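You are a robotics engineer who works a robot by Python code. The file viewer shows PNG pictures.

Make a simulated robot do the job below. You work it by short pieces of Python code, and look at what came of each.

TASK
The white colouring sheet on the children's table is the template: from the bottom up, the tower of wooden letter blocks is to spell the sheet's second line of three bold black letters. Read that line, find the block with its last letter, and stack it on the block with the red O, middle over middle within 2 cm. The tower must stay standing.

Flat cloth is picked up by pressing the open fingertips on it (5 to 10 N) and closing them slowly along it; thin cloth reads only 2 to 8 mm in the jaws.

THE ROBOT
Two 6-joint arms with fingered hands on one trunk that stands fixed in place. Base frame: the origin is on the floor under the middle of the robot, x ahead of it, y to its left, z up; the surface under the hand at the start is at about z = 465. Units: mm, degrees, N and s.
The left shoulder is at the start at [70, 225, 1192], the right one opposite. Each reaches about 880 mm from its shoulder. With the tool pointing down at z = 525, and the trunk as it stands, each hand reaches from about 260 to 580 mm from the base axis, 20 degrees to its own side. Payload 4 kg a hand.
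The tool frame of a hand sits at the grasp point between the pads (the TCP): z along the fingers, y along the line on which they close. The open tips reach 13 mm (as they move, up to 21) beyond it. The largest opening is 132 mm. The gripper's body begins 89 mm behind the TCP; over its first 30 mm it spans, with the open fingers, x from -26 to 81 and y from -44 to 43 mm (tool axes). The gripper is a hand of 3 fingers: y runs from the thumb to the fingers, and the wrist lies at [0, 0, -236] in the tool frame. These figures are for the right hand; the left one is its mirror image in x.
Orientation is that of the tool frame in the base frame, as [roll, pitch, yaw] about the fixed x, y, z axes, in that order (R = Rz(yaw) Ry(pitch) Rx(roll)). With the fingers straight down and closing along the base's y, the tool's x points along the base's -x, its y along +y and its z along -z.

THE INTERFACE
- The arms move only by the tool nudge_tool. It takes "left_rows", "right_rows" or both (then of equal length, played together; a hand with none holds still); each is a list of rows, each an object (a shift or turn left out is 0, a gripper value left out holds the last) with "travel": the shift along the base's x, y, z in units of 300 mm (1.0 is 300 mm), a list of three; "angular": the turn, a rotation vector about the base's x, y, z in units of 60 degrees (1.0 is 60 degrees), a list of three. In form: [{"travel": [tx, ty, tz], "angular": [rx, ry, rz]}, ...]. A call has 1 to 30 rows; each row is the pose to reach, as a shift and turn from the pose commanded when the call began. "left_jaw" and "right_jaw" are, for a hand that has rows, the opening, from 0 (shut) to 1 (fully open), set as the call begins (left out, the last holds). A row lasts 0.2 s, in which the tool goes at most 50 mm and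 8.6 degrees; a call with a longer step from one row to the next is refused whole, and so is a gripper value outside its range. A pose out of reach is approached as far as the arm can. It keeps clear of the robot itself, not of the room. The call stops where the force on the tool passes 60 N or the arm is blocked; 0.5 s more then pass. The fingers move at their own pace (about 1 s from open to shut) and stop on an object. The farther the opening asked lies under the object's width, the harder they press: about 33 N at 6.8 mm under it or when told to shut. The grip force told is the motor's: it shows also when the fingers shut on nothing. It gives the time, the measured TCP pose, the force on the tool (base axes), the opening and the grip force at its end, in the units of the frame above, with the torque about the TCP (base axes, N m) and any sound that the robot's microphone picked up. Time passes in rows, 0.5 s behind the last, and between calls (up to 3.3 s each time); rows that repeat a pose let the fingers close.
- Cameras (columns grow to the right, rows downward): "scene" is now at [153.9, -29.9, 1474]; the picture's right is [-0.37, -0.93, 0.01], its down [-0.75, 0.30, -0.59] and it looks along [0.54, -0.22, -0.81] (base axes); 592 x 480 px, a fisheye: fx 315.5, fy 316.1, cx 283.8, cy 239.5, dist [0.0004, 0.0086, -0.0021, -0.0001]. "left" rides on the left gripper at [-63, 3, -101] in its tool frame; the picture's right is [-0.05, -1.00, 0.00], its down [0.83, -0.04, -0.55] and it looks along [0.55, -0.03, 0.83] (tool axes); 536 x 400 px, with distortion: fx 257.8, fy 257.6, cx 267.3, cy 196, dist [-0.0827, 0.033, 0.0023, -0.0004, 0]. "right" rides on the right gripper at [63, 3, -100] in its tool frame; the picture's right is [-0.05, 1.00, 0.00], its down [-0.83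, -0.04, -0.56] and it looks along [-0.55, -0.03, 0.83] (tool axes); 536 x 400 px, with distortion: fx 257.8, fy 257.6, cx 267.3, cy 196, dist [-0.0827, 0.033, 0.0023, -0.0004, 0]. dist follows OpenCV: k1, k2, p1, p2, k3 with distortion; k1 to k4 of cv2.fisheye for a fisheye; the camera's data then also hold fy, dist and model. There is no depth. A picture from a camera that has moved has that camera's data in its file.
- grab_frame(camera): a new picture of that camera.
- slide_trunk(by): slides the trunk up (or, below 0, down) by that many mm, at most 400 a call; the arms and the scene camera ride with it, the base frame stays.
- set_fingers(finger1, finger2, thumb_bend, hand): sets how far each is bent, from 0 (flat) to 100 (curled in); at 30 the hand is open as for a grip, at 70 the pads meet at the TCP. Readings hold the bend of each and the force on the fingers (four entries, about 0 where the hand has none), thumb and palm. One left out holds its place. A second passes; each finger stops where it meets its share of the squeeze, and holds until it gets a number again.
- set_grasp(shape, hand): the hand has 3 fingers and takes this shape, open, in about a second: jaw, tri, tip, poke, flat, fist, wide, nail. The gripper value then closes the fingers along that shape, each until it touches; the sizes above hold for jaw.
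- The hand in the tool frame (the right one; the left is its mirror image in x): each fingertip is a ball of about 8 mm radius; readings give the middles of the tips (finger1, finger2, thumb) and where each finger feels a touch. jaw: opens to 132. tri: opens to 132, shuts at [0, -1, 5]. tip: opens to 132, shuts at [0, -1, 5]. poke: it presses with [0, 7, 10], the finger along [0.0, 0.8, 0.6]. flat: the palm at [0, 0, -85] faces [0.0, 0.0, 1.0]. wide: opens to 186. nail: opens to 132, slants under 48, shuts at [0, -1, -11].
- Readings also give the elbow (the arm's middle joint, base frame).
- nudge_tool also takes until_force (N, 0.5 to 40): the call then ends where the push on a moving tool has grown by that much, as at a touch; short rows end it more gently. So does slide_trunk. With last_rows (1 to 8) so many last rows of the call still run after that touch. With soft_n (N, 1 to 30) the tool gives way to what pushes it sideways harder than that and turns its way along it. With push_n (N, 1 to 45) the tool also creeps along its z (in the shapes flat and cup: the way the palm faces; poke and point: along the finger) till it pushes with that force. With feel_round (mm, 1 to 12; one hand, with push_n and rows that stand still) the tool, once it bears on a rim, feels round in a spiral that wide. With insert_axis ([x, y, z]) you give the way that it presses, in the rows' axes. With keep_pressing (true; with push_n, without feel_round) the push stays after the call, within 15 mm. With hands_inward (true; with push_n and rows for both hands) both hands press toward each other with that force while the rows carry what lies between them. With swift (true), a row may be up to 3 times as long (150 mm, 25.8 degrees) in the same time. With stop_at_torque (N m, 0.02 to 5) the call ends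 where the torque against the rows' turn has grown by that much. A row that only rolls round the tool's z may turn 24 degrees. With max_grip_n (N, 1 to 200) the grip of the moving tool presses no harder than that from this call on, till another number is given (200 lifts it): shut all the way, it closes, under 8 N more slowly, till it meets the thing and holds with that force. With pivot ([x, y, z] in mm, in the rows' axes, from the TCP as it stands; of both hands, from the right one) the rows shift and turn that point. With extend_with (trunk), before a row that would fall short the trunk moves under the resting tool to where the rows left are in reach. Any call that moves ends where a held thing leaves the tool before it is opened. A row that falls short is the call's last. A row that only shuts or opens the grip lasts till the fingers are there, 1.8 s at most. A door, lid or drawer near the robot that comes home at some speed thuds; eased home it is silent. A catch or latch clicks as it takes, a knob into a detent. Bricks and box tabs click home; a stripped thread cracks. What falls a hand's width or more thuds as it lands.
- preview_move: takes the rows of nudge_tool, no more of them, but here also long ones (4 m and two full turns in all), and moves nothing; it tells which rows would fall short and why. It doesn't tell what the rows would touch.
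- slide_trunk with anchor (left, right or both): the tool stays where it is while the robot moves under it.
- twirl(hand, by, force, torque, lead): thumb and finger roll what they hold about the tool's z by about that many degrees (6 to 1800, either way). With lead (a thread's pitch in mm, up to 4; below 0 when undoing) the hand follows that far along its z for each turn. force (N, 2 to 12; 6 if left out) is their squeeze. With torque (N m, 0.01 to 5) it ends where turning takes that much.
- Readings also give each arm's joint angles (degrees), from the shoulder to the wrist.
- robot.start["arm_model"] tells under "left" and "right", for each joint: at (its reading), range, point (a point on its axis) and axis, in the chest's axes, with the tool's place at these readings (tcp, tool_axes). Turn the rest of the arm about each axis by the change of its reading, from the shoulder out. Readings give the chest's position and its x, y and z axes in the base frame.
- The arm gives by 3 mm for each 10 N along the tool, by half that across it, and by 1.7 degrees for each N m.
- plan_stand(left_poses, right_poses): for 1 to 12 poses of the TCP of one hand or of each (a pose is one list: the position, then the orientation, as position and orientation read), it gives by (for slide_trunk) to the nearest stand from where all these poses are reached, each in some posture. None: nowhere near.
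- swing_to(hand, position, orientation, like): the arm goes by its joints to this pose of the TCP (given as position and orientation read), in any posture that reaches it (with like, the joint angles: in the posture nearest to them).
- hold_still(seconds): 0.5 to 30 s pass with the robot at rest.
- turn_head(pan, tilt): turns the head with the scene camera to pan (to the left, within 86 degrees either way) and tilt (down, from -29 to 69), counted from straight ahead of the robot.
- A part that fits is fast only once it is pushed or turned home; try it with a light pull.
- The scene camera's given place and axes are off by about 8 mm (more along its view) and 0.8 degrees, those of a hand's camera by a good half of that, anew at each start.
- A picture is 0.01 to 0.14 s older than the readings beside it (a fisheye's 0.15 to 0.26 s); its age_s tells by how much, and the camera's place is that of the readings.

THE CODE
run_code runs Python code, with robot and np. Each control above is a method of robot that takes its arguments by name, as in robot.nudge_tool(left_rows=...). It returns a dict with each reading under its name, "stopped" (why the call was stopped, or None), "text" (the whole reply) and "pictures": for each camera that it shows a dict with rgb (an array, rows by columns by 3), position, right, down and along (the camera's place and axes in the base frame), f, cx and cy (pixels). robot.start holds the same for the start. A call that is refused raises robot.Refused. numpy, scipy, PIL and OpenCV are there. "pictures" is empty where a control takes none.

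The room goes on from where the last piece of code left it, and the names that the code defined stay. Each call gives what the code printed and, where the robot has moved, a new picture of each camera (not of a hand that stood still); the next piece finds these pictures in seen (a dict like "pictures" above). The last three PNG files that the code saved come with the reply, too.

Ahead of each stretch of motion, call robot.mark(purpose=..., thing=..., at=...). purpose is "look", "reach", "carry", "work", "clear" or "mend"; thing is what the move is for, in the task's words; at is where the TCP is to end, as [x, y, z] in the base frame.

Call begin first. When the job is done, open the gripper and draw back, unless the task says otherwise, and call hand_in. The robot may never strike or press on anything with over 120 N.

Request:
begin()

```text
The code runs in /workdir/runs/start0.
time_s: 0.0
left_position: [620.2, 112.2, 697.7]
left_orientation: [179.6, 0.1, -179.7]
left_force: [-0.7, -0.5, 0.2]
left_torque: [0.01, -0.02, 0.03]
left_opening: 132.0
left_grip_force: 0.1
left_shape: jaw
left_bend: [30.0, 30.0, 30.0]
left_finger forces: [0.0, 0.0, 0.0, 0.0, 0.0, 0.1]
left_fingertips: [[-12.0, 73.7, 4.3], [12.5, 73.7, 5.3], [-0.2, -75.2, 4.4]]
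left_joint angles: [92.8, -12.4, 0.0, 54.8, 0.0, -36.8, 102.7]
left_elbow: [385.3, 156.1, 1176.5]
right_position: [453.1, -313.5, 691.3]
right_orientation: [179.3, -0.3, -179.8]
right_force: [0.2, 0.1, -0.1]
right_torque: [0.03, -0.02, -0.02]
right_opening: 131.6
right_grip_force: 0.0
right_shape: jaw
right_bend: [30.0, 30.0, 30.0]
right_finger forces: [0.0, 0.0, 0.1, 0.0, 0.0, 0.1]
right_fingertips: [[12.0, 73.9, 5.6], [-11.7, 73.7, 5.1], [0.2, -74.7, 3.3]]
right_joint angles: [106.2, 18.2, 0.0, 100.7, -44.2, -5.7, -63.5]
right_elbow: [371.6, -325.8, 1250.0]
trunk travel left (down, up): [-725.0, 115.0]
chest position: [23.0, -0.6, 1190.8]
chest axes: [[0.9998, 0.0001, -0.0192], [-0.0001, 1.0, 0.0], [0.0192, 0.0, 0.9998]]
head pan, tilt: [-21.8, 52.9]
at 0 s; pictures: scene, right, left
```

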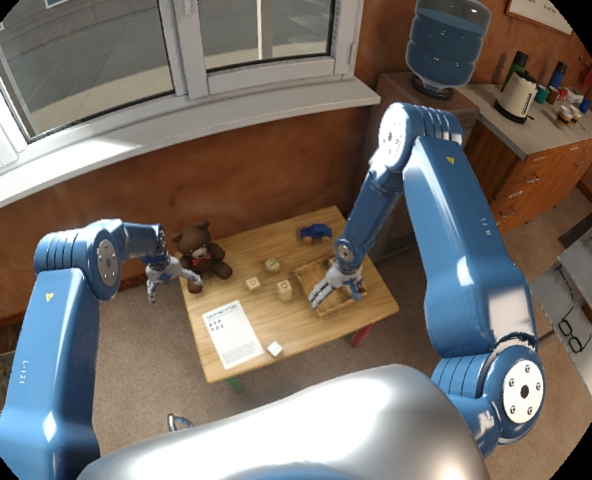

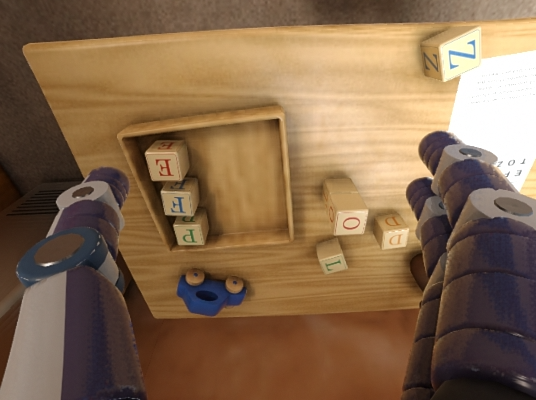

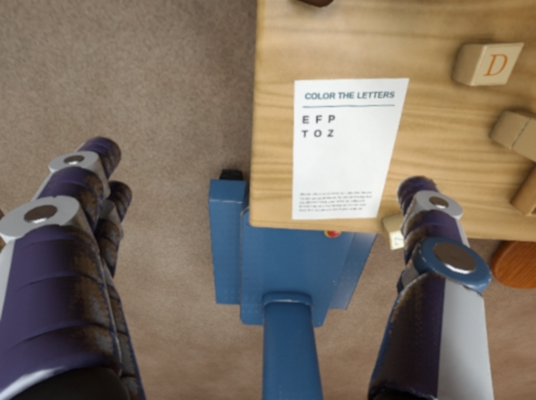

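```python
from PIL import Image
import cv2
P=robot.start['pictures']
for k,v in P.items():
    print(k,{a:(b if a!='rgb' else b.shape) for a,b in v.items()})
def crop(p,box,s,name):
    im=Image.fromarray(p['rgb']).crop(box); im=im.resize((im.width*s,im.height*s),Image.BICUBIC); im.save(name)
crop(P['left'],(280,20,536,270),4,'l.png')
crop(P['right'],(290,10,536,290),4,'r.png')
crop(P['scene'],(170,200,410,400),5,'s.png')
print(robot.start['arm_model'])
```

```text
scene {'position': array([ 153.9,  -29.9, 1474. ]), 'right': array([-0.3706, -0.9288,  0.0071]), 'down': array([-0.7523,  0.2957, -0.5887]), 'along': array([ 0.5447, -0.2235, -0.8083]), 'f': 315.5, 'cx': 283.8, 'cy': 239.5, 'fy': 316.1, 'dist': array([ 0.0004,  0.0086, -0.0021, -0.0001]), 'model': 'fisheye', 'age_s': 0.208, 'rgb': (480, 592, 3)}
right {'position': array([ 391.7, -310.9,  792.1]), 'right': array([0.0504, 0.9986, 0.0138]), 'down': array([ 0.8331, -0.0498,  0.5509]), 'along': array([ 0.5508, -0.0163, -0.8344]), 'f': 257.8, 'cx': 267.3, 'cy': 196.0, 'fy': 257.6, 'dist': array([-0.0827,  0.033 ,  0.0023, -0.0004,  0.    ]), 'model': 'radial', 'age_s': 0.032, 'rgb': (400, 536, 3)}
left {'position': array([681.4, 114.4, 797.7]), 'right': array([ 0.0574, -0.9983, -0.0073]), 'down': array([-0.8316, -0.0518,  0.5528]), 'along': array([-0.5524, -0.0256, -0.8332]), 'f': 257.8, 'cx': 267.3, 'cy': 196.0, 'fy': 257.6, 'dist': array([-0.0827,  0.033 ,  0.0023, -0.0004,  0.    ]), 'model': 'radial', 'age_s': 0.045, 'rgb': (400, 536, 3)}
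{'left': {'at': [92.84, -12.41, 0.0, 54.79, -0.05, -36.85, 102.71], 'range': [[-66.0, 170.0], [-23.0, 147.0], [0.0, 0.0], [2.0, 144.0], [-164.0, 164.0], [-115.0, 115.0], [-172.0, 172.0]], 'point': [[47.1, 155.0, 1.3], [47.1, 225.0, 1.3], [141.4, 204.2, 7.8], [363.4, 155.7, -6.9], [448.9, 137.8, -66.9], [582.3, 111.1, -234.5], [584.5, 111.4, -289.4]], 'axis': [[0.0, -1.0, 0.0], [-0.0687, 0.0, 0.9976], [0.0, 0.0, 0.0], [0.2144, 0.9766, 0.0148], [-0.6179, 0.1239, 0.7764], [-0.2151, -0.9765, -0.0153], [-0.041, -0.0066, 0.9991]], 'slides': [False, False, False, False, False, False, False], 'tcp': [591.9, 112.6, -470.6], 'tool_axes': [[-0.9991, -0.0045, -0.041], [-0.0048, 1.0, 0.0064], [0.041, 0.0066, -0.9991]]}, 'right': {'at': [106.23, 18.15, 0.0, 100.68, -44.24, -5.75, -63.5], 'range': [[-66.0, 170.0], [-23.0, 147.0], [0.0, 0.0], [2.0, 144.0], [-164.0, 164.0], [-115.0, 115.0], [-172.0, 172.0]], 'point': [[47.1, -155.0, 1.3], [47.1, -225.0, 1.3], [134.9, -255.1, 28.7], [348.6, -325.5, 64.0], [389.7, -328.8, -33.6], [416.6, -316.3, -247.4], [418.5, -315.6, -302.3]], 'axis': [[0.0, -1.0, 0.0], [0.2979, 0.0, -0.9546], [0.0, 0.0, 0.0], [0.2974, 0.9502, 0.0928], [0.1247, 0.0577, -0.9905], [0.4473, -0.8944, 0.0042], [0.0354, 0.013, -0.9993]], 'slides': [False, False, False, False, False, False, False], 'tcp': [424.9, -313.3, -483.5], 'tool_axes': [[-0.9994, -0.001, -0.0354], [-0.0014, 0.9999, 0.013], [0.0354, 0.013, -0.9993]]}}
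at 0 s; pictures: l.png, r.png, s.png
```

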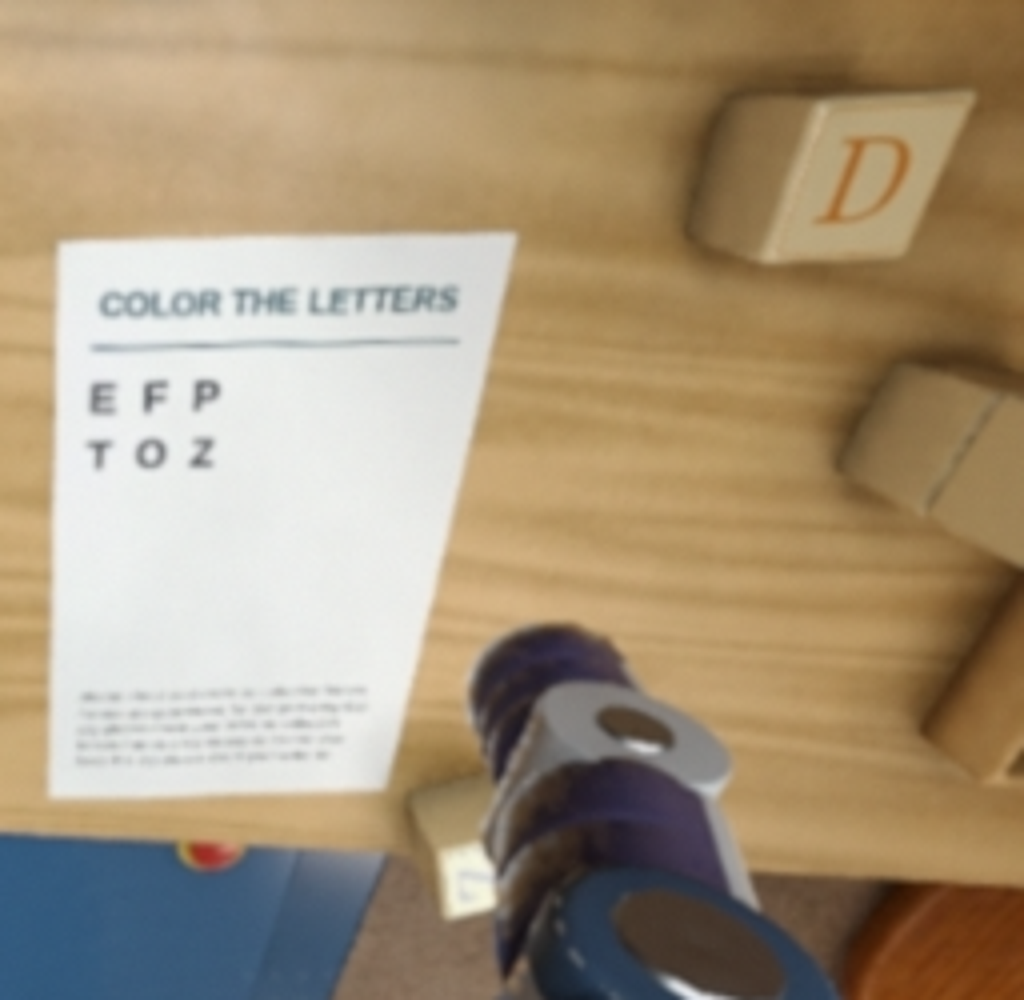

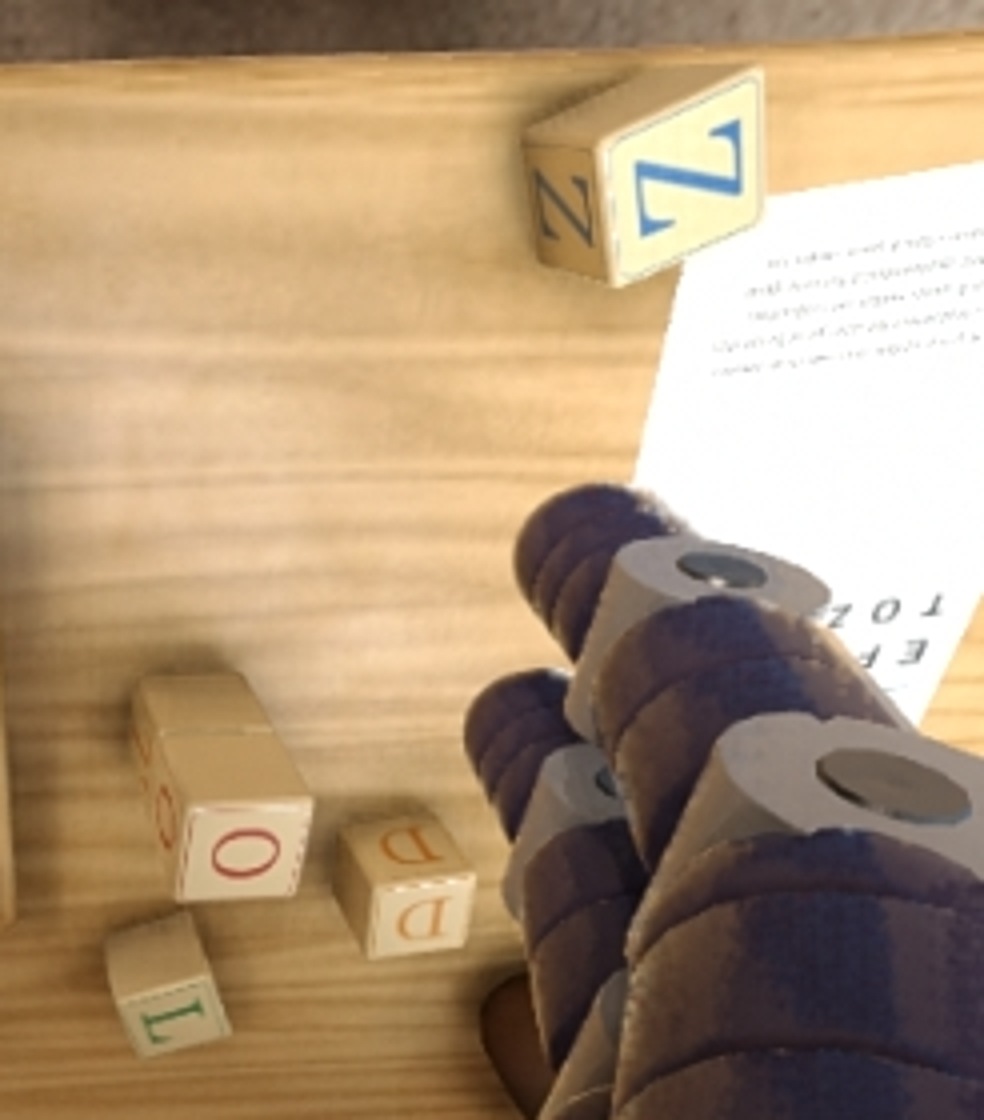

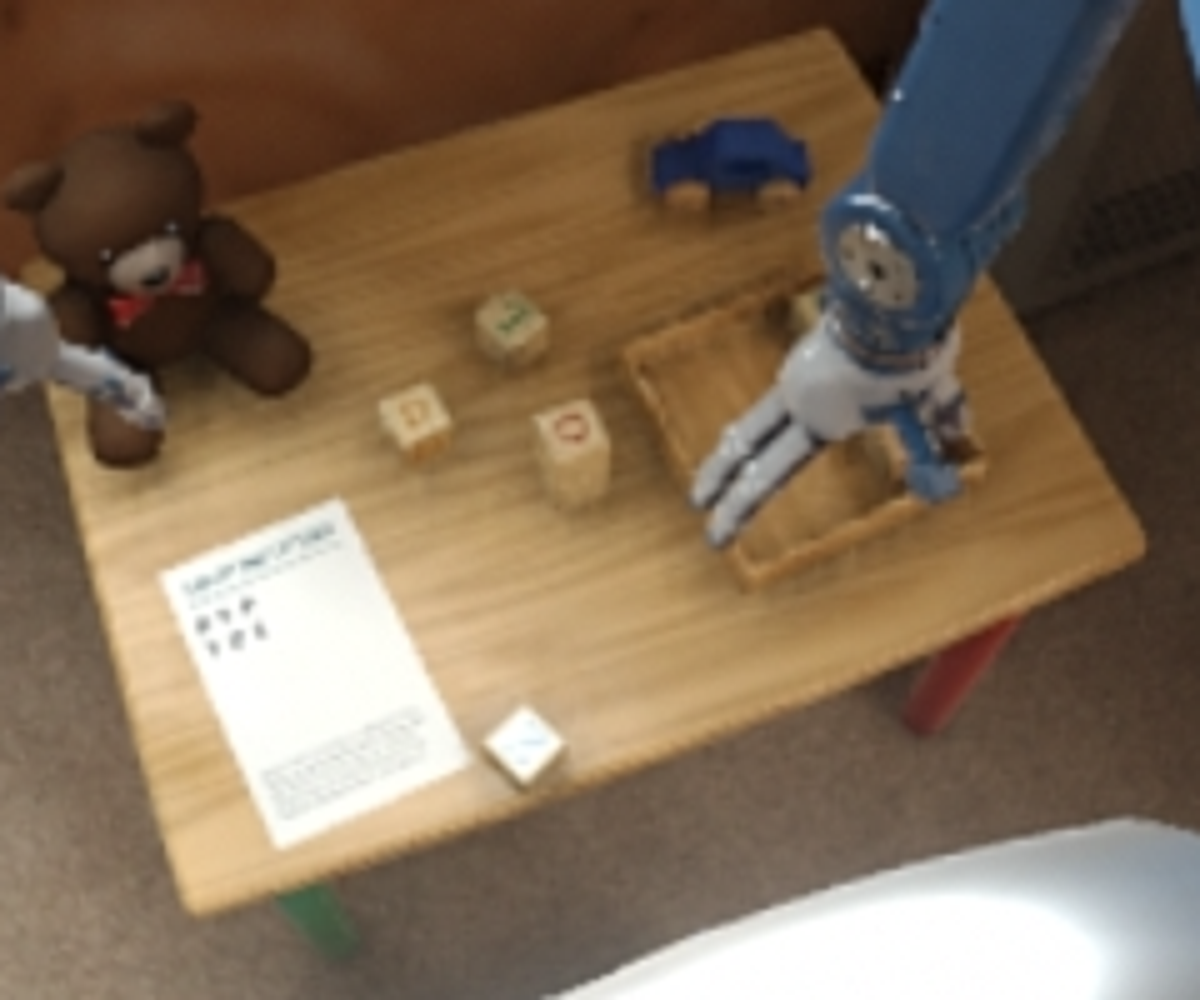

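```python
from scipy.spatial.transform import Rotation as Rot
from scipy.optimize import least_squares
def KD(p): return np.array([[p['f'],0,p['cx']],[0,p['fy'],p['cy']],[0,0,1.]]),np.array(p['dist'],float)
def Rc(p):
    M=np.array([p['right'],p['down'],p['along']]).T
    u,s,vt=np.linalg.svd(M); return u@vt
def ray(p,uv):
    K,D=KD(p); a=np.array(uv,float).reshape(1,1,2)
    n=(cv2.fisheye.undistortPoints(a,K,D) if p['model']=='fisheye' else cv2.undistortPointsIter(a,K,D,None,None,(3,100,1e-9))).ravel()
    d=Rc(p)@np.array([n[0],n[1],1]); return d/np.linalg.norm(d)
def proj(p,X):
    K,D=KD(p); Xc=(np.atleast_2d(X)-p['position'])@Rc(p)
    if p['model']=='fisheye': r=cv2.fisheye.projectPoints(Xc.reshape(-1,1,3),np.zeros(3),np.zeros(3),K,D)[0]
    else: r=cv2.projectPoints(Xc.reshape(-1,1,3),np.zeros(3),np.zeros(3),K,D)[0]
    return r.reshape(-1,2)
def onz(p,uv,z):
    d=ray(p,uv); return p['position']+d*(z-p['position'][2])/d[2]
def tri(obs):
    A=np.zeros((3,3));b=np.zeros(3)
    for p,uv in obs:
        d=ray(p,uv);M=np.eye(3)-np.outer(d,d);A+=M;b+=M@p['position']
    X=np.linalg.solve(A,b)
    return X.round(1),[round(float(np.linalg.norm(np.cross(X-p['position'],ray(p,uv)))),1) for p,uv in obs]
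L=lambda x,y:(280+x/4-.5,20+y/4-.5)
R_=lambda x,y:(290+x/4-.5,10+y/4-.5)
S=lambda x,y:(170+x/5-.5,200+y/5-.5)
print('Z',tri([(P['right'],R_(688,178)),(P['scene'],S(525,745))]))
print('O',tri([(P['right'],R_(245,853)),(P['scene'],S(570,428))]))
print('D',tri([(P['right'],R_(421,918)),(P['scene'],S(415,413)),(P['left'],L(863,180))]))
print('sheet',tri([(P['scene'],S(340,499)),(P['left'],L(517,233))]),tri([(P['scene'],S(472,762)),(P['left'],L(386,789))]))
for z in (500,505,510):
  print('Z',z,[onz(P['right'],R_(*q),z).round(1) for q in [(605,143),(763,68),(765,215),(617,288)]])
  print('Zs',z,[onz(P['scene'],S(*q),z).round(1) for q in [(567,745),(525,786),(484,745),(525,705)]])
print('Zbot',[onz(P['right'],R_(*q),465).round(1) for q in [(524,135),(540,260)]])
for z in (540,545,550):
  print('O',z,[onz(P['right'],R_(*q),z).round(1) for q in [(187,802),(313,798),(300,896),(177,901)]])
print('Obot',[onz(P['right'],R_(*q),465).round(1) for q in [(140,677),(243,675)]])
crop(P['right'],(410,15,500,95),11,'r.png')
crop(P['right'],(305,165,420,280),9,'r2.png')
```

```text
Z (array([ 419.8, -114. ,  514.4]), [2.9, 2.9])
O (array([ 603.3, -214.7,  546.4]), [2.9, 2.9])
D (array([ 671.3, -125.5,  507.6]), [1.2, 4.1, 2.9])
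sheet (array([646.8, -57.8, 470. ]), [2.8, 2.8]) (array([435.3, -78.3, 469.3]), [3.1, 3.1])
Z 500 [array([ 409.6, -129.8,  500. ]), array([394.6, -95. , 500. ]), array([427.9, -80.8, 500. ]), array([ 445. , -115.6,  500. ])]
Zs 500 [array([ 417.2, -139.3,  500. ]), array([ 401.4, -104.9,  500. ]), array([436.1, -90.5, 500. ]), array([ 452. , -124.4,  500. ])]
Z 505 [array([ 409.2, -132.9,  505. ]), array([394.5, -98.7, 505. ]), array([427.2, -84.7, 505. ]), array([ 444.1, -119. ,  505. ])]
Zs 505 [array([ 415.8, -138.8,  505. ]), array([ 400.2, -104.5,  505. ]), array([434.7, -90.2, 505. ]), array([ 450.4, -123.9,  505. ])]
Z 510 [array([ 408.9, -136. ,  510. ]), array([ 394.5, -102.4,  510. ]), array([426.6, -88.7, 510. ]), array([ 443.2, -122.3,  510. ])]
Zs 510 [array([ 414.5, -138.2,  510. ]), array([ 398.9, -104.1,  510. ]), array([433.2, -89.9, 510. ]), array([ 448.9, -123.4,  510. ])]
Zbot [array([ 409. , -132.4,  465. ]), array([ 442.7, -118.9,  465. ])]
O 540 [array([ 583.7, -232.3,  540. ]), array([ 584.6, -192.8,  540. ]), array([ 625.1, -190.3,  540. ]), array([ 624.4, -231.5,  540. ])]
O 545 [array([ 579.9, -233.8,  545. ]), array([ 580.8, -195.2,  545. ]), array([ 620.4, -192.7,  545. ]), array([ 619.7, -233.1,  545. ])]
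O 550 [array([ 576.1, -235.4,  550. ]), array([ 577. , -197.5,  550. ]), array([ 615.8, -195.1,  550. ]), array([ 615.1, -234.7,  550. ])]
Obot [array([ 582.2, -231.9,  465. ]), array([ 583.4, -193.5,  465. ])]
at 0 s; pictures: r.png, r2.png
```

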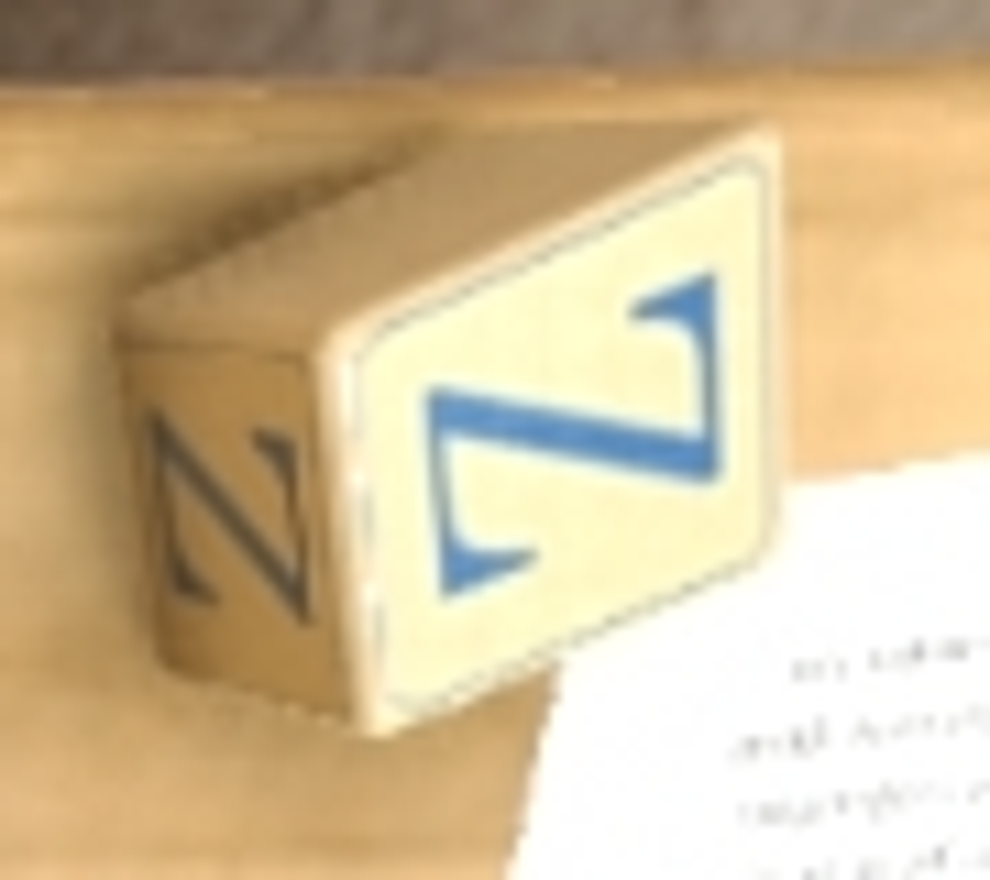

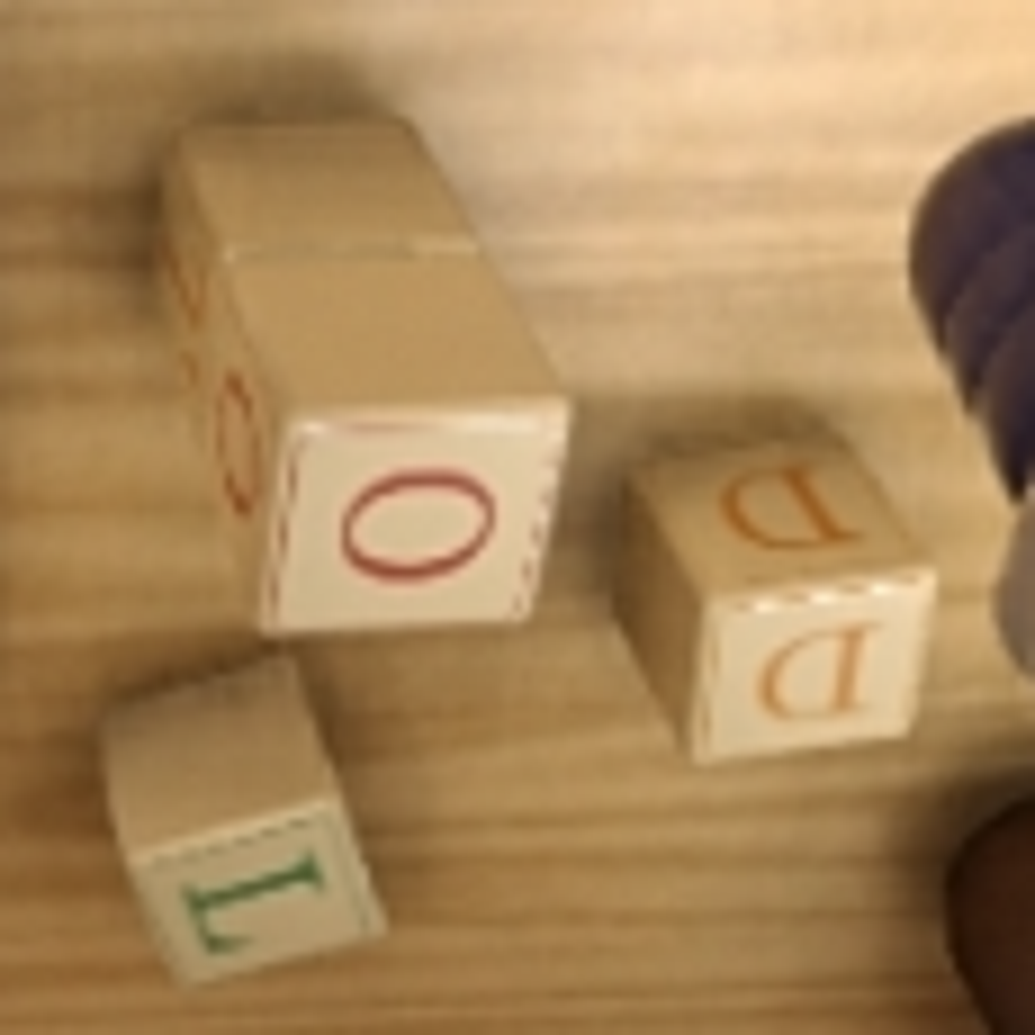

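```python
R0=Rot.from_euler('xyz',[180,0,180],degrees=True)
def ori(yaw): return Rot.from_euler('z',yaw,degrees=True)*R0
def eul(r): return list(r.as_euler('xyz',degrees=True).round(2))
poses=[[419,-109,496]+eul(ori(23)),[419,-109,600]+eul(ori(23)),[601,-213,576]+eul(ori(-1)),[601,-213,660]+eul(ori(-1))]
print(robot.plan_stand(right_poses=poses)['text'])
cp=np.array(robot.start['right_position']); cr=Rot.from_euler('xyz',robot.start['right_orientation'],degrees=True)
def row(p,r): return {'travel':list((np.array(p)-cp)/300),'angular':list((r*cr.inv()).as_rotvec(degrees=True)/60)}
print(robot.preview_move(right_rows=[row([419,-109,590],ori(23)),row([419,-109,496],ori(23)),row([419,-109,600],ori(23)),row([601,-213,610],ori(-1)),row([601,-213,572],ori(-1))])['text'])
for z in (465,500): print('teddy foot',onz(P['scene'],S(125,440),z),onz(P['scene'],S(280,360),z))
print(onz(P['scene'],S(120,190),620))
print('table',[onz(P['scene'],S(*q),465).round() for q in [(190,915),(1145,545),(825,28),(25,265)]])
```

```text
by: None
right hand would fall short: row 5 (row 5: the arm is stretched; short by 10.0 mm and 0.0 degrees; the last pose is in reach with the trunk moved by -100.0 mm; with extend_with the robot looks for a place from which the rows are in reach)
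right fingertips at the last pose, as now bent (base frame): [[589.0, -139.0, 566.0], [613.0, -140.0, 567.0], [598.0, -288.0, 570.0]]
teddy foot [751.72892619  76.55984852 465.        ] [776.48159779 -51.83784094 465.        ]
teddy foot [730.99155016  72.86698955 500.        ] [754.88560579 -51.07686529 500.        ]
[851.27488664  20.7947302  620.        ]
table [array([401., 125., 465.]), array([ 396., -580.,  465.]), array([ 925., -583.,  465.]), array([934., 120., 465.])]
at 0 s; pictures: scene
```

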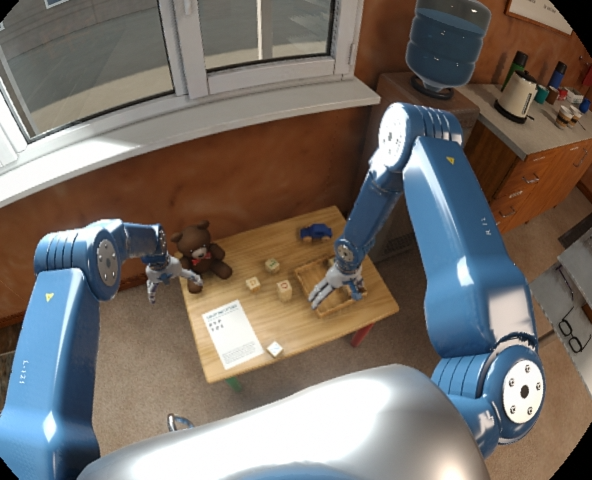

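```python
for p in poses:
    print(p, robot.plan_stand(right_poses=[p])['text'])
print(robot.plan_stand(right_poses=[poses[0],poses[2]])['text'])
print(robot.plan_stand(right_poses=poses[:3])['text'])
print(robot.plan_stand(right_poses=poses[1:])['text'])
```

```text
[419, -109, 496, np.float64(-180.0), np.float64(0.0), np.float64(-157.0)] by: -100.0
[419, -109, 600, np.float64(-180.0), np.float64(0.0), np.float64(-157.0)] by: 0.0
[601, -213, 576, np.float64(180.0), np.float64(0.0), np.float64(179.0)] by: -400.0
[601, -213, 660, np.float64(180.0), np.float64(0.0), np.float64(179.0)] by: -300.0
by: -100.0
by: None
by: None
at 0 s; pictures: scene
```

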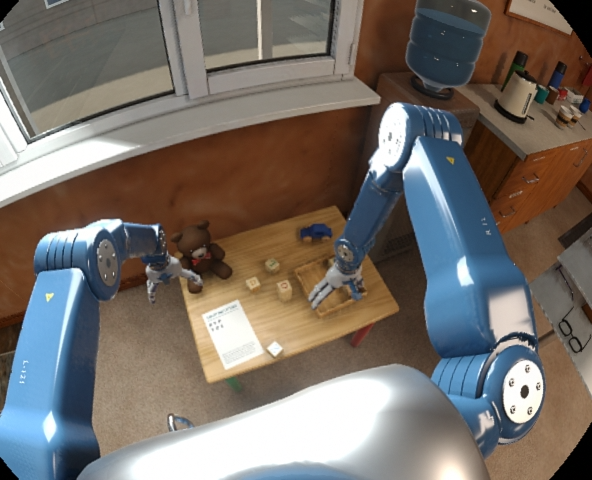

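```python
AM=robot.start['arm_model']['right']
def fk(q):
    Rm=np.eye(3);t=np.zeros(3)
    for i in range(7):
        if i==2: continue
        a=np.array(AM['axis'][i]);a=a/np.linalg.norm(a);p=np.array(AM['point'][i])
        r=Rot.from_rotvec(a*np.radians(q[i]-AM['at'][i])).as_matrix()
        t=Rm@(p-r@p)+t;Rm=Rm@r
    return Rm@np.array(AM['tcp'])+t,Rm@np.array(AM['tool_axes']).T
C=np.array(robot.start['chest axes']).T;c0=np.array(robot.start['chest position'])
def ik(p,r,dz,q0):
    idx=[0,1,3,4,5,6]
    def f(x):
        q=np.zeros(7);q[idx]=x;t,M=fk(q)
        return np.r_[C@t+c0+[0,0,dz]-p,5*(Rot.from_matrix(C@M)*r.inv()).as_rotvec(degrees=True)]
    rg=np.array(AM['range'])[idx]
    s=least_squares(f,np.array(q0)[idx],bounds=(rg[:,0],rg[:,1]));q=np.zeros(7);q[idx]=s.x
    return q,np.linalg.norm(s.fun)
W=[([453,-313,691+0],0),([419,-109,590],23),([419,-109,496],23),([419,-109,600],23),([510,-160,610],11),([601,-213,610],-1),([601,-213,574],-1),([601,-213,660],-1)]
for dz in (0,-40,-60,-80,-100):
    q=AM['at'];print(dz)
    for i in range(1,len(W)):
        for s in np.linspace(0.2,1,5):
            p=np.array(W[i-1][0])*(1-s)+np.array(W[i][0])*s;y=W[i-1][1]*(1-s)+W[i][1]*s
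            q,e=ik(p,ori(y),dz,q)
        print('  ',W[i],q.round(),round(e,1))
```

```text
0
   ([419, -109, 590], 23) [ 86. -17.   0.  83. -19.  -3. -77.] 0.0
   ([419, -109, 496], 23) [ 67. -13.   0.  58. -30. -10. -72.] 0.0
   ([419, -109, 600], 23) [ 88. -18.   0.  85. -11.  -3. -85.] 0.0
   ([510, -160, 610], 11) [ 86.  -8.   0.  68.  -2. -18. -91.] 0.0
   ([601, -213, 610], -1) [ 72.  -1.   0.  30.  -1. -42. -87.] 0.0
   ([601, -213, 574], -1) [ 59.  -1.   0.  11.  -1. -48. -88.] 9.0
   ([601, -213, 660], -1) [ 62.  -1.   0.   2.  -1. -64. -88.] 27.0
-40
   ([419, -109, 590], 23) [  94.  -20.    0.   91.   28.   -3. -121.] 0.0
   ([419, -109, 496], 23) [ 76. -15.   0.  70. -33.  -7. -66.] 0.0
   ([419, -109, 600], 23) [  96.  -20.    0.   93.   39.   -3. -132.] 0.0
   ([510, -160, 610], 11) [ 94.  -9.   0.  77.   2. -17. -94.] 0.0
   ([601, -213, 610], -1) [ 83.  -1.   0.  46.  -0. -37. -88.] 0.0
   ([601, -213, 574], -1) [ 73.  -1.   0.  33.  -1. -41. -87.] 0.0
   ([601, -213, 660], -1) [ 93.  -1.   0.  58.   0. -35. -88.] 0.0
-60
   ([419, -109, 590], 23) [  98.  -21.    0.   95.   48.   -4. -140.] 0.0
   ([419, -109, 496], 23) [ 80. -16.   0.  76. -32.  -5. -66.] 0.0
   ([419, -109, 600], 23) [ 100.  -22.    0.   96.   54.   -4. -146.] 0.0
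   ([510, -160, 610], 11) [ 97.  -9.   0.  80.   4. -17. -96.] 0.0
   ([601, -213, 610], -1) [ 87.  -1.   0.  51.  -0. -36. -88.] 0.0
   ([601, -213, 574], -1) [ 79.  -1.   0.  41.  -0. -38. -87.] 0.0
   ([601, -213, 660], -1) [ 97.  -1.   0.  61.   0. -35. -88.] 0.0
-80
   ([419, -109, 590], 23) [ 101.  -22.    0.   98.   58.   -5. -150.] 0.0
   ([419, -109, 496], 23) [ 84. -17.   0.  80. -27.  -4. -70.] 0.0
   ([419, -109, 600], 23) [ 103.  -23.    0.  100.   62.   -6. -152.] 0.0
   ([510, -160, 610], 11) [101. -10.   0.  83.   6. -17. -97.] 0.0
   ([601, -213, 610], -1) [ 91.  -1.   0.  56.   0. -35. -88.] 0.0
   ([601, -213, 574], -1) [ 84.  -1.   0.  47.  -0. -37. -88.] 0.0
   ([601, -213, 660], -1) [100.  -1.   0.  65.   0. -35. -88.] 0.0
-100
   ([419, -109, 590], 23) [ 105.  -23.    0.  101.   63.   -7. -154.] 2.1
   ([419, -109, 496], 23) [ 87. -18.   0.  85. -14.  -3. -81.] 0.0
   ([419, -109, 600], 23) [ 107.  -23.    0.  102.   64.   -8. -155.] 4.6
   ([510, -160, 610], 11) [104. -10.   0.  86.   8. -18. -99.] 0.0
   ([601, -213, 610], -1) [ 95.  -1.   0.  60.   0. -35. -88.] 0.0
   ([601, -213, 574], -1) [ 88.  -1.   0.  52.  -0. -36. -88.] 0.0
   ([601, -213, 660], -1) [103.  -2.   0.  67.   1. -36. -88.] 0.0
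at 0 s; pictures: none, as the robot has not moved
```

```python
def bez(pts,n,ease=True):
    pts=[np.array(p,float) for p in pts];out=[]
    for s in np.linspace(0,1,n+1)[1:]:
        u=(0.5-0.5*np.cos(np.pi*s))*0.7+0.3*s if ease else s
        q=pts
        while len(q)>1: q=[a*(1-u)+b*u for a,b in zip(q[:-1],q[1:])]
        out.append(q[0])
    return out
def sim(path,dz,q):
    for w in path:
        q,e=ik(w[:3],ori(w[3]),dz,q);print('  ',w.round(),q.round(),round(e,1))
    return q
dz=-35
for pts in ([[453,-313.5,656,0],[470,-190,620,12],[425,-112,565,23]],):
    q=sim(bez(pts,9),dz,AM['at'])
q=sim(bez([[425,-112,565,23],[419,-109,540,23],[419,-109,496,23]],4),dz,q)
q=sim(bez([[419,-109,496,23],[419,-109,590,23],[520,-170,625,8],[601,-213,612,-1]],10),dz,q)
q=sim(bez([[601,-213,612,-1],[601,-213,572,-1]],2),dz,q)
```

```text
[ 455. -300.  652.    1.] [103.  13.   0.  96. -23.  -8. -82.] 0.0
   [ 457. -278.  645.    4.] [102.   9.   0.  95. -15.  -7. -87.] 0.0
   [ 458. -249.  635.    7.] [100.   4.   0.  94.  -6.  -6. -94.] 0.0
   [ 456. -217.  622.   10.] [  98.   -1.    0.   92.    2.   -6. -100.] 0.0
   [ 452. -186.  608.   14.] [  96.   -6.    0.   90.    7.   -5. -104.] 0.0
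   [ 445. -158.  594.   17.] [  93.  -11.    0.   88.    7.   -5. -103.] 0.0
   [ 437. -136.  581.   20.] [ 91. -14.   0.  86.   3.  -4. -99.] 0.0
   [ 430. -121.  571.   22.] [ 89. -16.   0.  85.  -3.  -4. -92.] 0.0
   [ 425. -112.  565.   23.] [ 88. -17.   0.  84.  -8.  -4. -87.] 0.0
   [ 423. -111.  556.   23.] [ 86. -17.   0.  83. -16.  -4. -80.] 0.0
   [ 420. -110.  535.   23.] [ 82. -16.   0.  79. -27.  -5. -70.] 0.0
   [ 419. -109.  511.   23.] [ 78. -15.   0.  73. -32.  -6. -66.] 0.0
   [ 419. -109.  496.   23.] [ 75. -15.   0.  69. -33.  -7. -66.] 0.0
   [ 420. -109.  509.   23.] [ 77. -15.   0.  72. -32.  -6. -66.] 0.0
   [ 424. -112.  529.   22.] [ 81. -16.   0.  77. -26.  -5. -71.] 0.0
   [ 434. -118.  552.   21.] [ 85. -15.   0.  80. -12.  -6. -83.] 0.0
   [ 453. -129.  575.   18.] [ 89. -14.   0.  82.  -1.  -8. -93.] 0.0
   [ 480. -145.  594.   14.] [ 92. -11.   0.  80.   2. -12. -94.] 0.0
   [ 511. -163.  607.   10.] [ 92.  -8.   0.  75.   1. -17. -93.] 0.0
   [ 542. -181.  613.    6.] [ 91.  -5.   0.  68.   0. -23. -91.] 0.0
   [ 569. -196.  615.    3.] [ 88.  -3.   0.  59.  -0. -29. -89.] 0.0
   [ 589. -207.  614.    0.] [ 85.  -2.   0.  51.  -0. -34. -88.] 0.0
   [ 601. -213.  612.   -1.] [ 82.  -1.   0.  45.  -0. -37. -88.] 0.0
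   [ 601. -213.  592.   -1.] [ 77.  -1.   0.  38.  -0. -39. -87.] 0.0
   [ 601. -213.  572.   -1.] [ 71.  -1.   0.  29.  -1. -42. -87.] 0.0
at 0 s; pictures: none, as the robot has not moved
```

```python
def upd(r):
    global cp,cr,last
    last=r; cp=np.array(r['right_position']); cr=Rot.from_euler('xyz',r['right_orientation'],degrees=True)
def show(r):
    print({k:r[k] for k in r if k.startswith('right') or k in('stopped','time_s','chest position','left_position','sound')})
def go(path,**kw):
    r=robot.nudge_tool(right_rows=[row(w[:3],ori(w[3])) for w in path],**kw); upd(r); show(r); return r
robot.mark(purpose='reach',thing='block with the Z',at=[425,-112,565])
r=robot.slide_trunk(by=-35); upd(r); show(r)
r=go(bez([list(cp)+[0],[470,-190,620,12],[425,-112,565,23]],9),right_jaw=0.62)
```

```text
{'stopped': None, 'time_s': 1.0, 'left_position': [620.1, 112.5, 664.0], 'right_position': [452.6, -313.0, 657.3], 'right_orientation': [179.5, -0.1, -179.9], 'right_force': [0.4, 0.4, 0.6], 'right_torque': [0.01, 0.02, 0.0], 'right_opening': 131.6, 'right_grip_force': 0.1, 'right_shape': 'jaw', 'right_bend': [30.0, 30.0, 30.0], 'right_finger forces': [0.0, 0.0, 0.0, 0.0, 0.0, 0.0], 'right_fingertips': [[12.0, 73.9, 5.6], [-11.7, 73.7, 5.1], [0.2, -74.7, 3.3]], 'right_joint angles': [106.1, 17.9, 0.0, 100.3, -43.7, -6.0, -63.8], 'right_elbow': [371.7, -320.8, 1213.2], 'chest position': [20.9, 1.4, 1158.0]}
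{'stopped': None, 'time_s': 3.4, 'left_position': [619.4, 114.2, 662.8], 'right_position': [420.6, -113.1, 565.1], 'right_orientation': [179.4, -0.2, -157.2], 'right_force': [0.2, -0.1, -0.7], 'right_torque': [-0.01, -0.01, 0.02], 'right_opening': 80.9, 'right_grip_force': 0.1, 'right_shape': 'jaw', 'right_bend': [45.0, 45.0, 46.0], 'right_finger forces': [0.0, 0.1, 0.0, 0.0, 0.0, 0.1], 'right_fingertips': [[12.0, 48.8, 6.1], [-12.0, 49.1, 5.8], [0.7, -50.3, 4.1]], 'right_joint angles': [89.9, -18.1, 0.0, 89.5, -21.1, 0.5, -73.6], 'right_elbow': [376.7, -125.3, 1126.2], "right joints allow a turn about the tool's z of": [250.0, -140.0], 'chest position': [21.4, 1.3, 1158.0]}
at 3 s; pictures: scene, right, left
```

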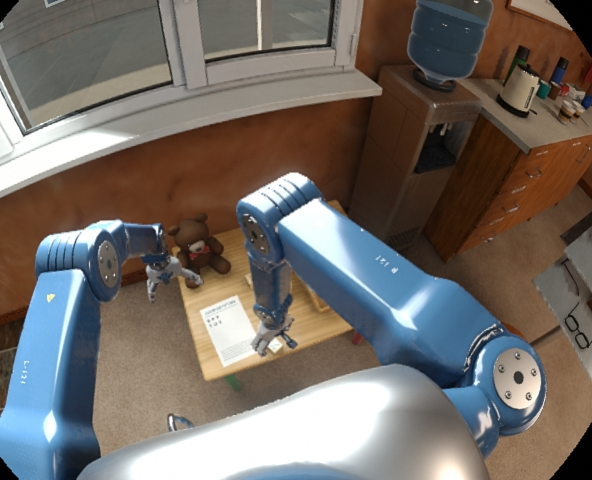

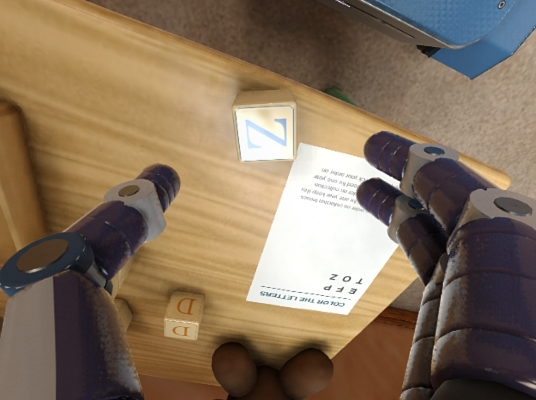

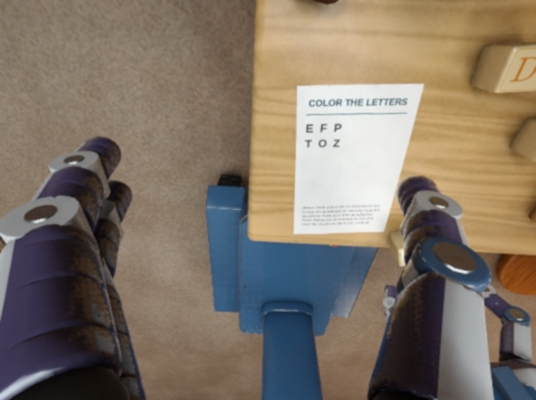

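```python
A=seen['right']; print({a:b for a,b in A.items() if a!='rgb'})
crop(A,(215,75,315,175),10,'r.png')
r2=robot.grab_frame(camera='right'); print(r2['text'])
```

```text
{'position': array([ 364. , -135.2,  665.7]), 'right': array([-0.3396,  0.9406,  0.0092]), 'down': array([0.7868, 0.2787, 0.5507]), 'along': array([ 0.5153,  0.1943, -0.8347]), 'f': 257.8, 'cx': 267.3, 'cy': 196.0, 'fy': 257.6, 'dist': array([-0.0827,  0.033 ,  0.0023, -0.0004,  0.    ]), 'model': 'radial', 'age_s': 0.037}
taken
at 3 s; pictures: r.png
```

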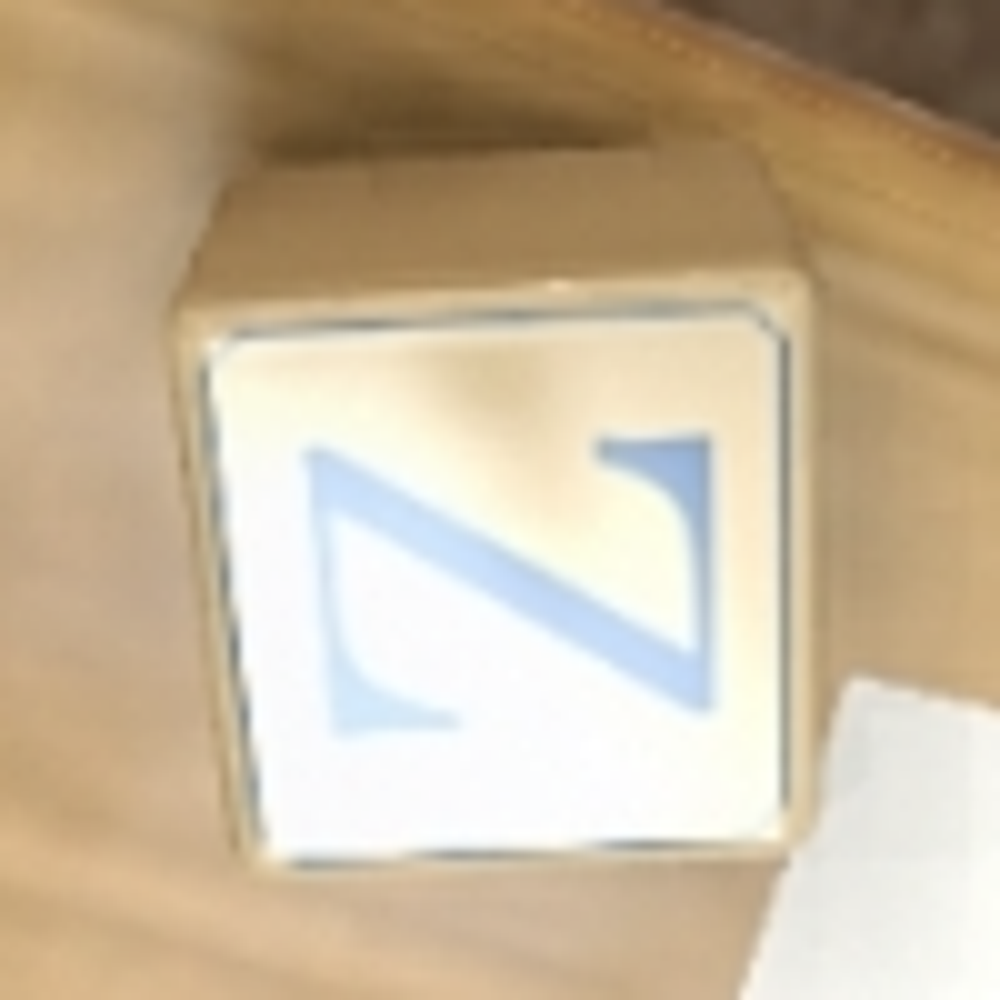

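```python
a=lambda x,y:(215+x/10-.5,75+y/10-.5)
b=lambda x,y:(410+x/11-.5,15+y/11-.5)
for u,v in [((305,447),(425,390)),((712,433),(718,268)),((713,716),(720,482)),((333,738),(443,600))]:
    print(tri([(A,a(*u)),(P['right'],b(*v))]))
print('sheet corner',tri([(A,a(850,678)),(P['right'],R_(686,250))]))
for z in (503,506,509):
    c=np.array([onz(A,a(*q),z) for q in [(172,305),(812,265),(815,862),(245,885)]])
    e=np.roll(c,-1,0)-c
    print(z,c.mean(0).round(1),np.linalg.norm(e,axis=1).round(1),(np.degrees(np.arctan2(e[:,1],e[:,0]))%90).round(1))
    print(c.round(1))
print([onz(A,a(*q),466).round(1) for q in [(232,180),(752,140)]])
```

```text
(array([ 411.9, -130.5,  514.2]), [1.3, 1.3])
(array([ 402.9, -108.1,  515. ]), [1.5, 1.5])
(array([ 419.9, -101. ,  514.3]), [1.6, 1.6])
(array([ 429.3, -123.1,  513.8]), [1.4, 1.4])
sheet corner (array([434.8, -79.2, 466.9]), [6.5, 6.5])
503 [ 419.  -114.9  503. ] [39.6 40.8 39.8 40. ] [23.2 23.4 22.2 23.1]
[[ 408.2 -141.   503. ]
 [ 392.6 -104.7  503. ]
 [ 430.   -88.5  503. ]
 [ 445.1 -125.3  503. ]]
506 [ 418.  -115.3  506. ] [38.9 40.  39.  39.3] [23.2 23.4 22.2 23.1]
[[ 407.4 -140.9  506. ]
 [ 392.1 -105.2  506. ]
 [ 428.8  -89.4  506. ]
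 [ 443.6 -125.5  506. ]]
509 [ 417.  -115.6  509. ] [38.1 39.3 38.3 38.5] [23.2 23.4 22.2 23.1]
[[ 406.6 -140.8  509. ]
 [ 391.6 -105.8  509. ]
 [ 427.6  -90.2  509. ]
 [ 442.1 -125.7  509. ]]
[array([ 407.9, -140.7,  466. ]), array([ 392.3, -105.5,  466. ])]
at 3 s; pictures: none, as the robot has not moved
```

```python
def overlay(p,pos,rot,tips,box,s,name):
    im=np.array(Image.fromarray(p['rgb']).crop(box).resize(((box[2]-box[0])*s,(box[3]-box[1])*s),Image.BICUBIC))
    im=(255*(im/255.)**0.7).astype(np.uint8)
    for t in tips:
        X=pos+rot.apply(t);d=X-p['position'];d/=np.linalg.norm(d)
        u=np.cross(d,[0,0,1]);u/=np.linalg.norm(u);v=np.cross(d,u)
        pts=proj(p,np.array([X+8*(np.cos(k)*u+np.sin(k)*v) for k in np.linspace(0,6.28,30)]))
        for q in pts: cv2.circle(im,(int((q[0]+.5-box[0])*s),int((q[1]+.5-box[1])*s)),2,(0,255,0),-1)
    Image.fromarray(im).save(name)
overlay(A,cp,cr,last['right_fingertips'],(120,110,440,240),4,'r.png')
overlay(P['right'],np.array(robot.start['right_position']),Rot.from_euler('xyz',robot.start['right_orientation'],degrees=True),robot.start['right_fingertips'],(70,110,490,240),3,'r2.png')
```

```text
at 3 s; pictures: r.png, r2.png
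```

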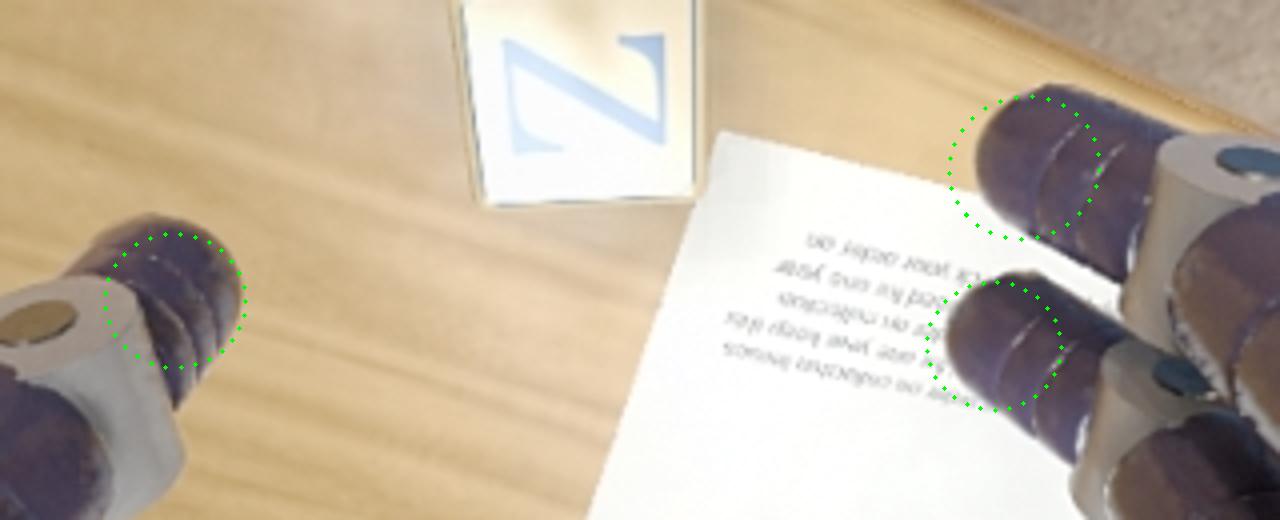

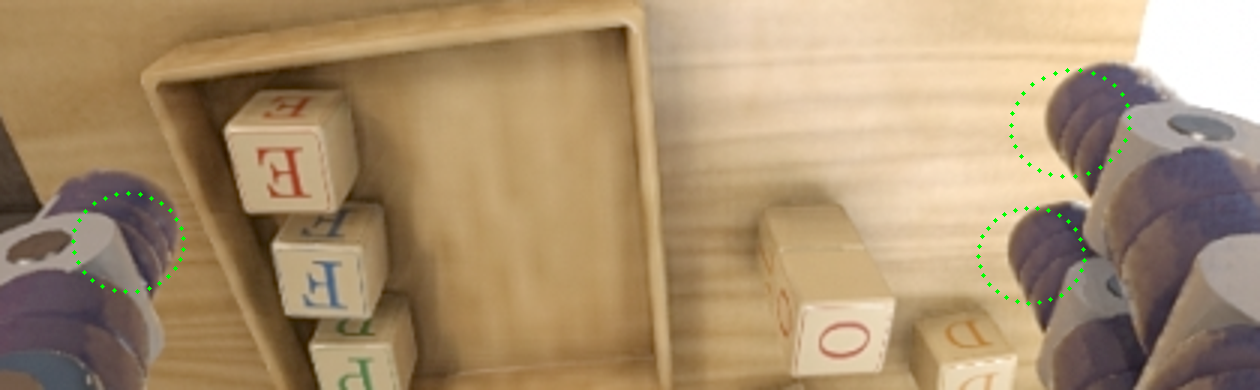

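```python
def corr(p,x):
    q=dict(p);M=Rc(p);q['position']=p['position']+M@x[:3];M2=M@Rot.from_rotvec(np.radians(x[3:6])).as_matrix()
    q['right'],q['down'],q['along']=M2.T;return q
ta=lambda x,y:(120+x/4-.5,110+y/4-.5); tp=lambda x,y:(70+x/3-.5,110+y/3-.5)
tipsA=cp+cr.apply(last['right_fingertips']); tipsP=np.array(robot.start['right_position'])+Rot.from_euler('xyz',robot.start['right_orientation'],degrees=True).apply(robot.start['right_fingertips'])
oA=np.array([ta(1052,160),ta(1013,337),ta(172,287)]); oP=np.array([tp(1106,118),tp(1060,250),tp(123,225)])
def cube(c,yaw,s,z):
    return np.array([[*(np.array(c)+Rot.from_euler('z',yaw,degrees=True).apply([i*s/2,j*s/2,0])[:2]),z] for i,j in [(-1,-1),(-1,1),(1,1),(1,-1)]])
o2=lambda x,y:(305+x/9-.5,165+y/9-.5)
zl=[((305,447),(425,390)),((712,433),(718,268)),((713,716),(720,482)),((333,738),(443,600))]
def res(x):
    a_,p_=corr(A,x),corr(P['right'],x);zt,s=x[6:8]
    r=[x[:3]/[2.5,2.5,4],x[3:6]/0.5,[(zt-465)/4],(proj(a_,tipsA)-oA).ravel()/2,(proj(p_,tipsP)-oP).ravel()/2]
    top=cube(x[8:10],x[10],s,zt+s);bot=cube(x[8:10],x[10],s,zt)
    r.append((proj(a_,top)-[a(*q) for q in [(172,305),(812,265),(815,862),(245,885)]]).ravel())
    r.append((proj(a_,bot[:2])-[a(232,180),a(752,140)]).ravel())
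    r.append((proj(p_,top)-[b(325,340),b(782,115),b(782,550),b(365,745)]).ravel())
    r.append((proj(p_,bot[[0,3]])-[b(112,315),b(160,665)]).ravel())
    for u,v in zl: r.append((onz(a_,a(*u),zt+s)-onz(p_,b(*v),zt+s))[:2]/1.5)
    top=cube(x[11:13],x[13],s,zt+2*s);bot=cube(x[11:13],x[13],s,zt)
    r.append((proj(p_,top)-[o2(285,410),o2(572,398),o2(530,622),o2(258,636)]).ravel())
    r.append((proj(p_,bot[:2])-[o2(183,128),o2(412,120)]).ravel())
    return np.concatenate([np.ravel(k) for k in r])
s=least_squares(res,np.r_[np.zeros(6),465,39,419,-112,23,601,-213,0]);X=s.x
print(X.round(2),np.sqrt((s.fun**2).mean()));print(s.fun.round(1))
print(np.sqrt(np.diag(np.linalg.inv(s.jac.T@s.jac))).round(1))
```

```text
[-1.0500e+00  9.1000e-01  4.8100e+00 -1.3000e-01 -1.9000e-01 -5.1000e-01
  4.6742e+02  3.8260e+01  4.2112e+02 -1.1636e+02  2.3660e+01  6.0121e+02
 -2.1714e+02  2.6000e-01] 0.516494960551187
[-0.4  0.4  1.2 -0.3 -0.4 -1.   0.6  0.5 -0.7  1.   0.4  0.2 -0.2 -1.
 -0.5 -0.6  0.4 -0.2  0.9 -0.4  0.4 -0.2  0.4 -0.2 -1.  -0.2 -0.1 -0.2
 -0.3  0.7  0.3 -0.1 -0.8  0.1 -0.1  0.7  0.6  0.5 -0.3 -0.5 -0.2  0.3
  1.2  0.2 -0.4 -0.1 -0.5 -0.1 -0.5  0.2 -0.4  0.3  0.6  0.   0.5 -0.3
 -0.4  0.2 -0.6 -0.6  0.   0.3 -0.2]
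[0.8 0.7 0.7 0.3 0.3 0.1 2.1 0.4 1.  0.6 0.5 2.3 1.2 1.3]
at 3 s; pictures: none, as the robot has not moved
```

```python
np.set_printoptions(suppress=True)
print(robot.preview_move(right_rows=[{'travel':[0,0,0],'angular':[0,0,0]}])['text'])
print(tipsA.round(1))
print(robot.preview_move(right_rows=[row([421,-116,494],ori(23.5))])['text'])
print((np.array([421,-116,494])+ori(23.5).apply(last['right_fingertips'])).round(1))
```

```text
every row is in reach
right fingertips at the last pose, as now bent (base frame): [[394.0, -72.0, 558.0], [416.0, -63.0, 558.0], [443.0, -159.0, 562.0]]
[[ 390.6  -72.7  559.6]
 [ 412.6  -63.1  559.8]
 [ 439.4 -159.7  560.5]]
every row is in reach
right fingertips at the last pose, as now bent (base frame): [[394.0, -76.0, 486.0], [415.0, -66.0, 487.0], [444.0, -161.0, 491.0]]
[[ 390.5  -76.   487.9]
 [ 412.4  -66.2  488.2]
 [ 440.4 -162.4  489.9]]
at 3 s; pictures: scene
```

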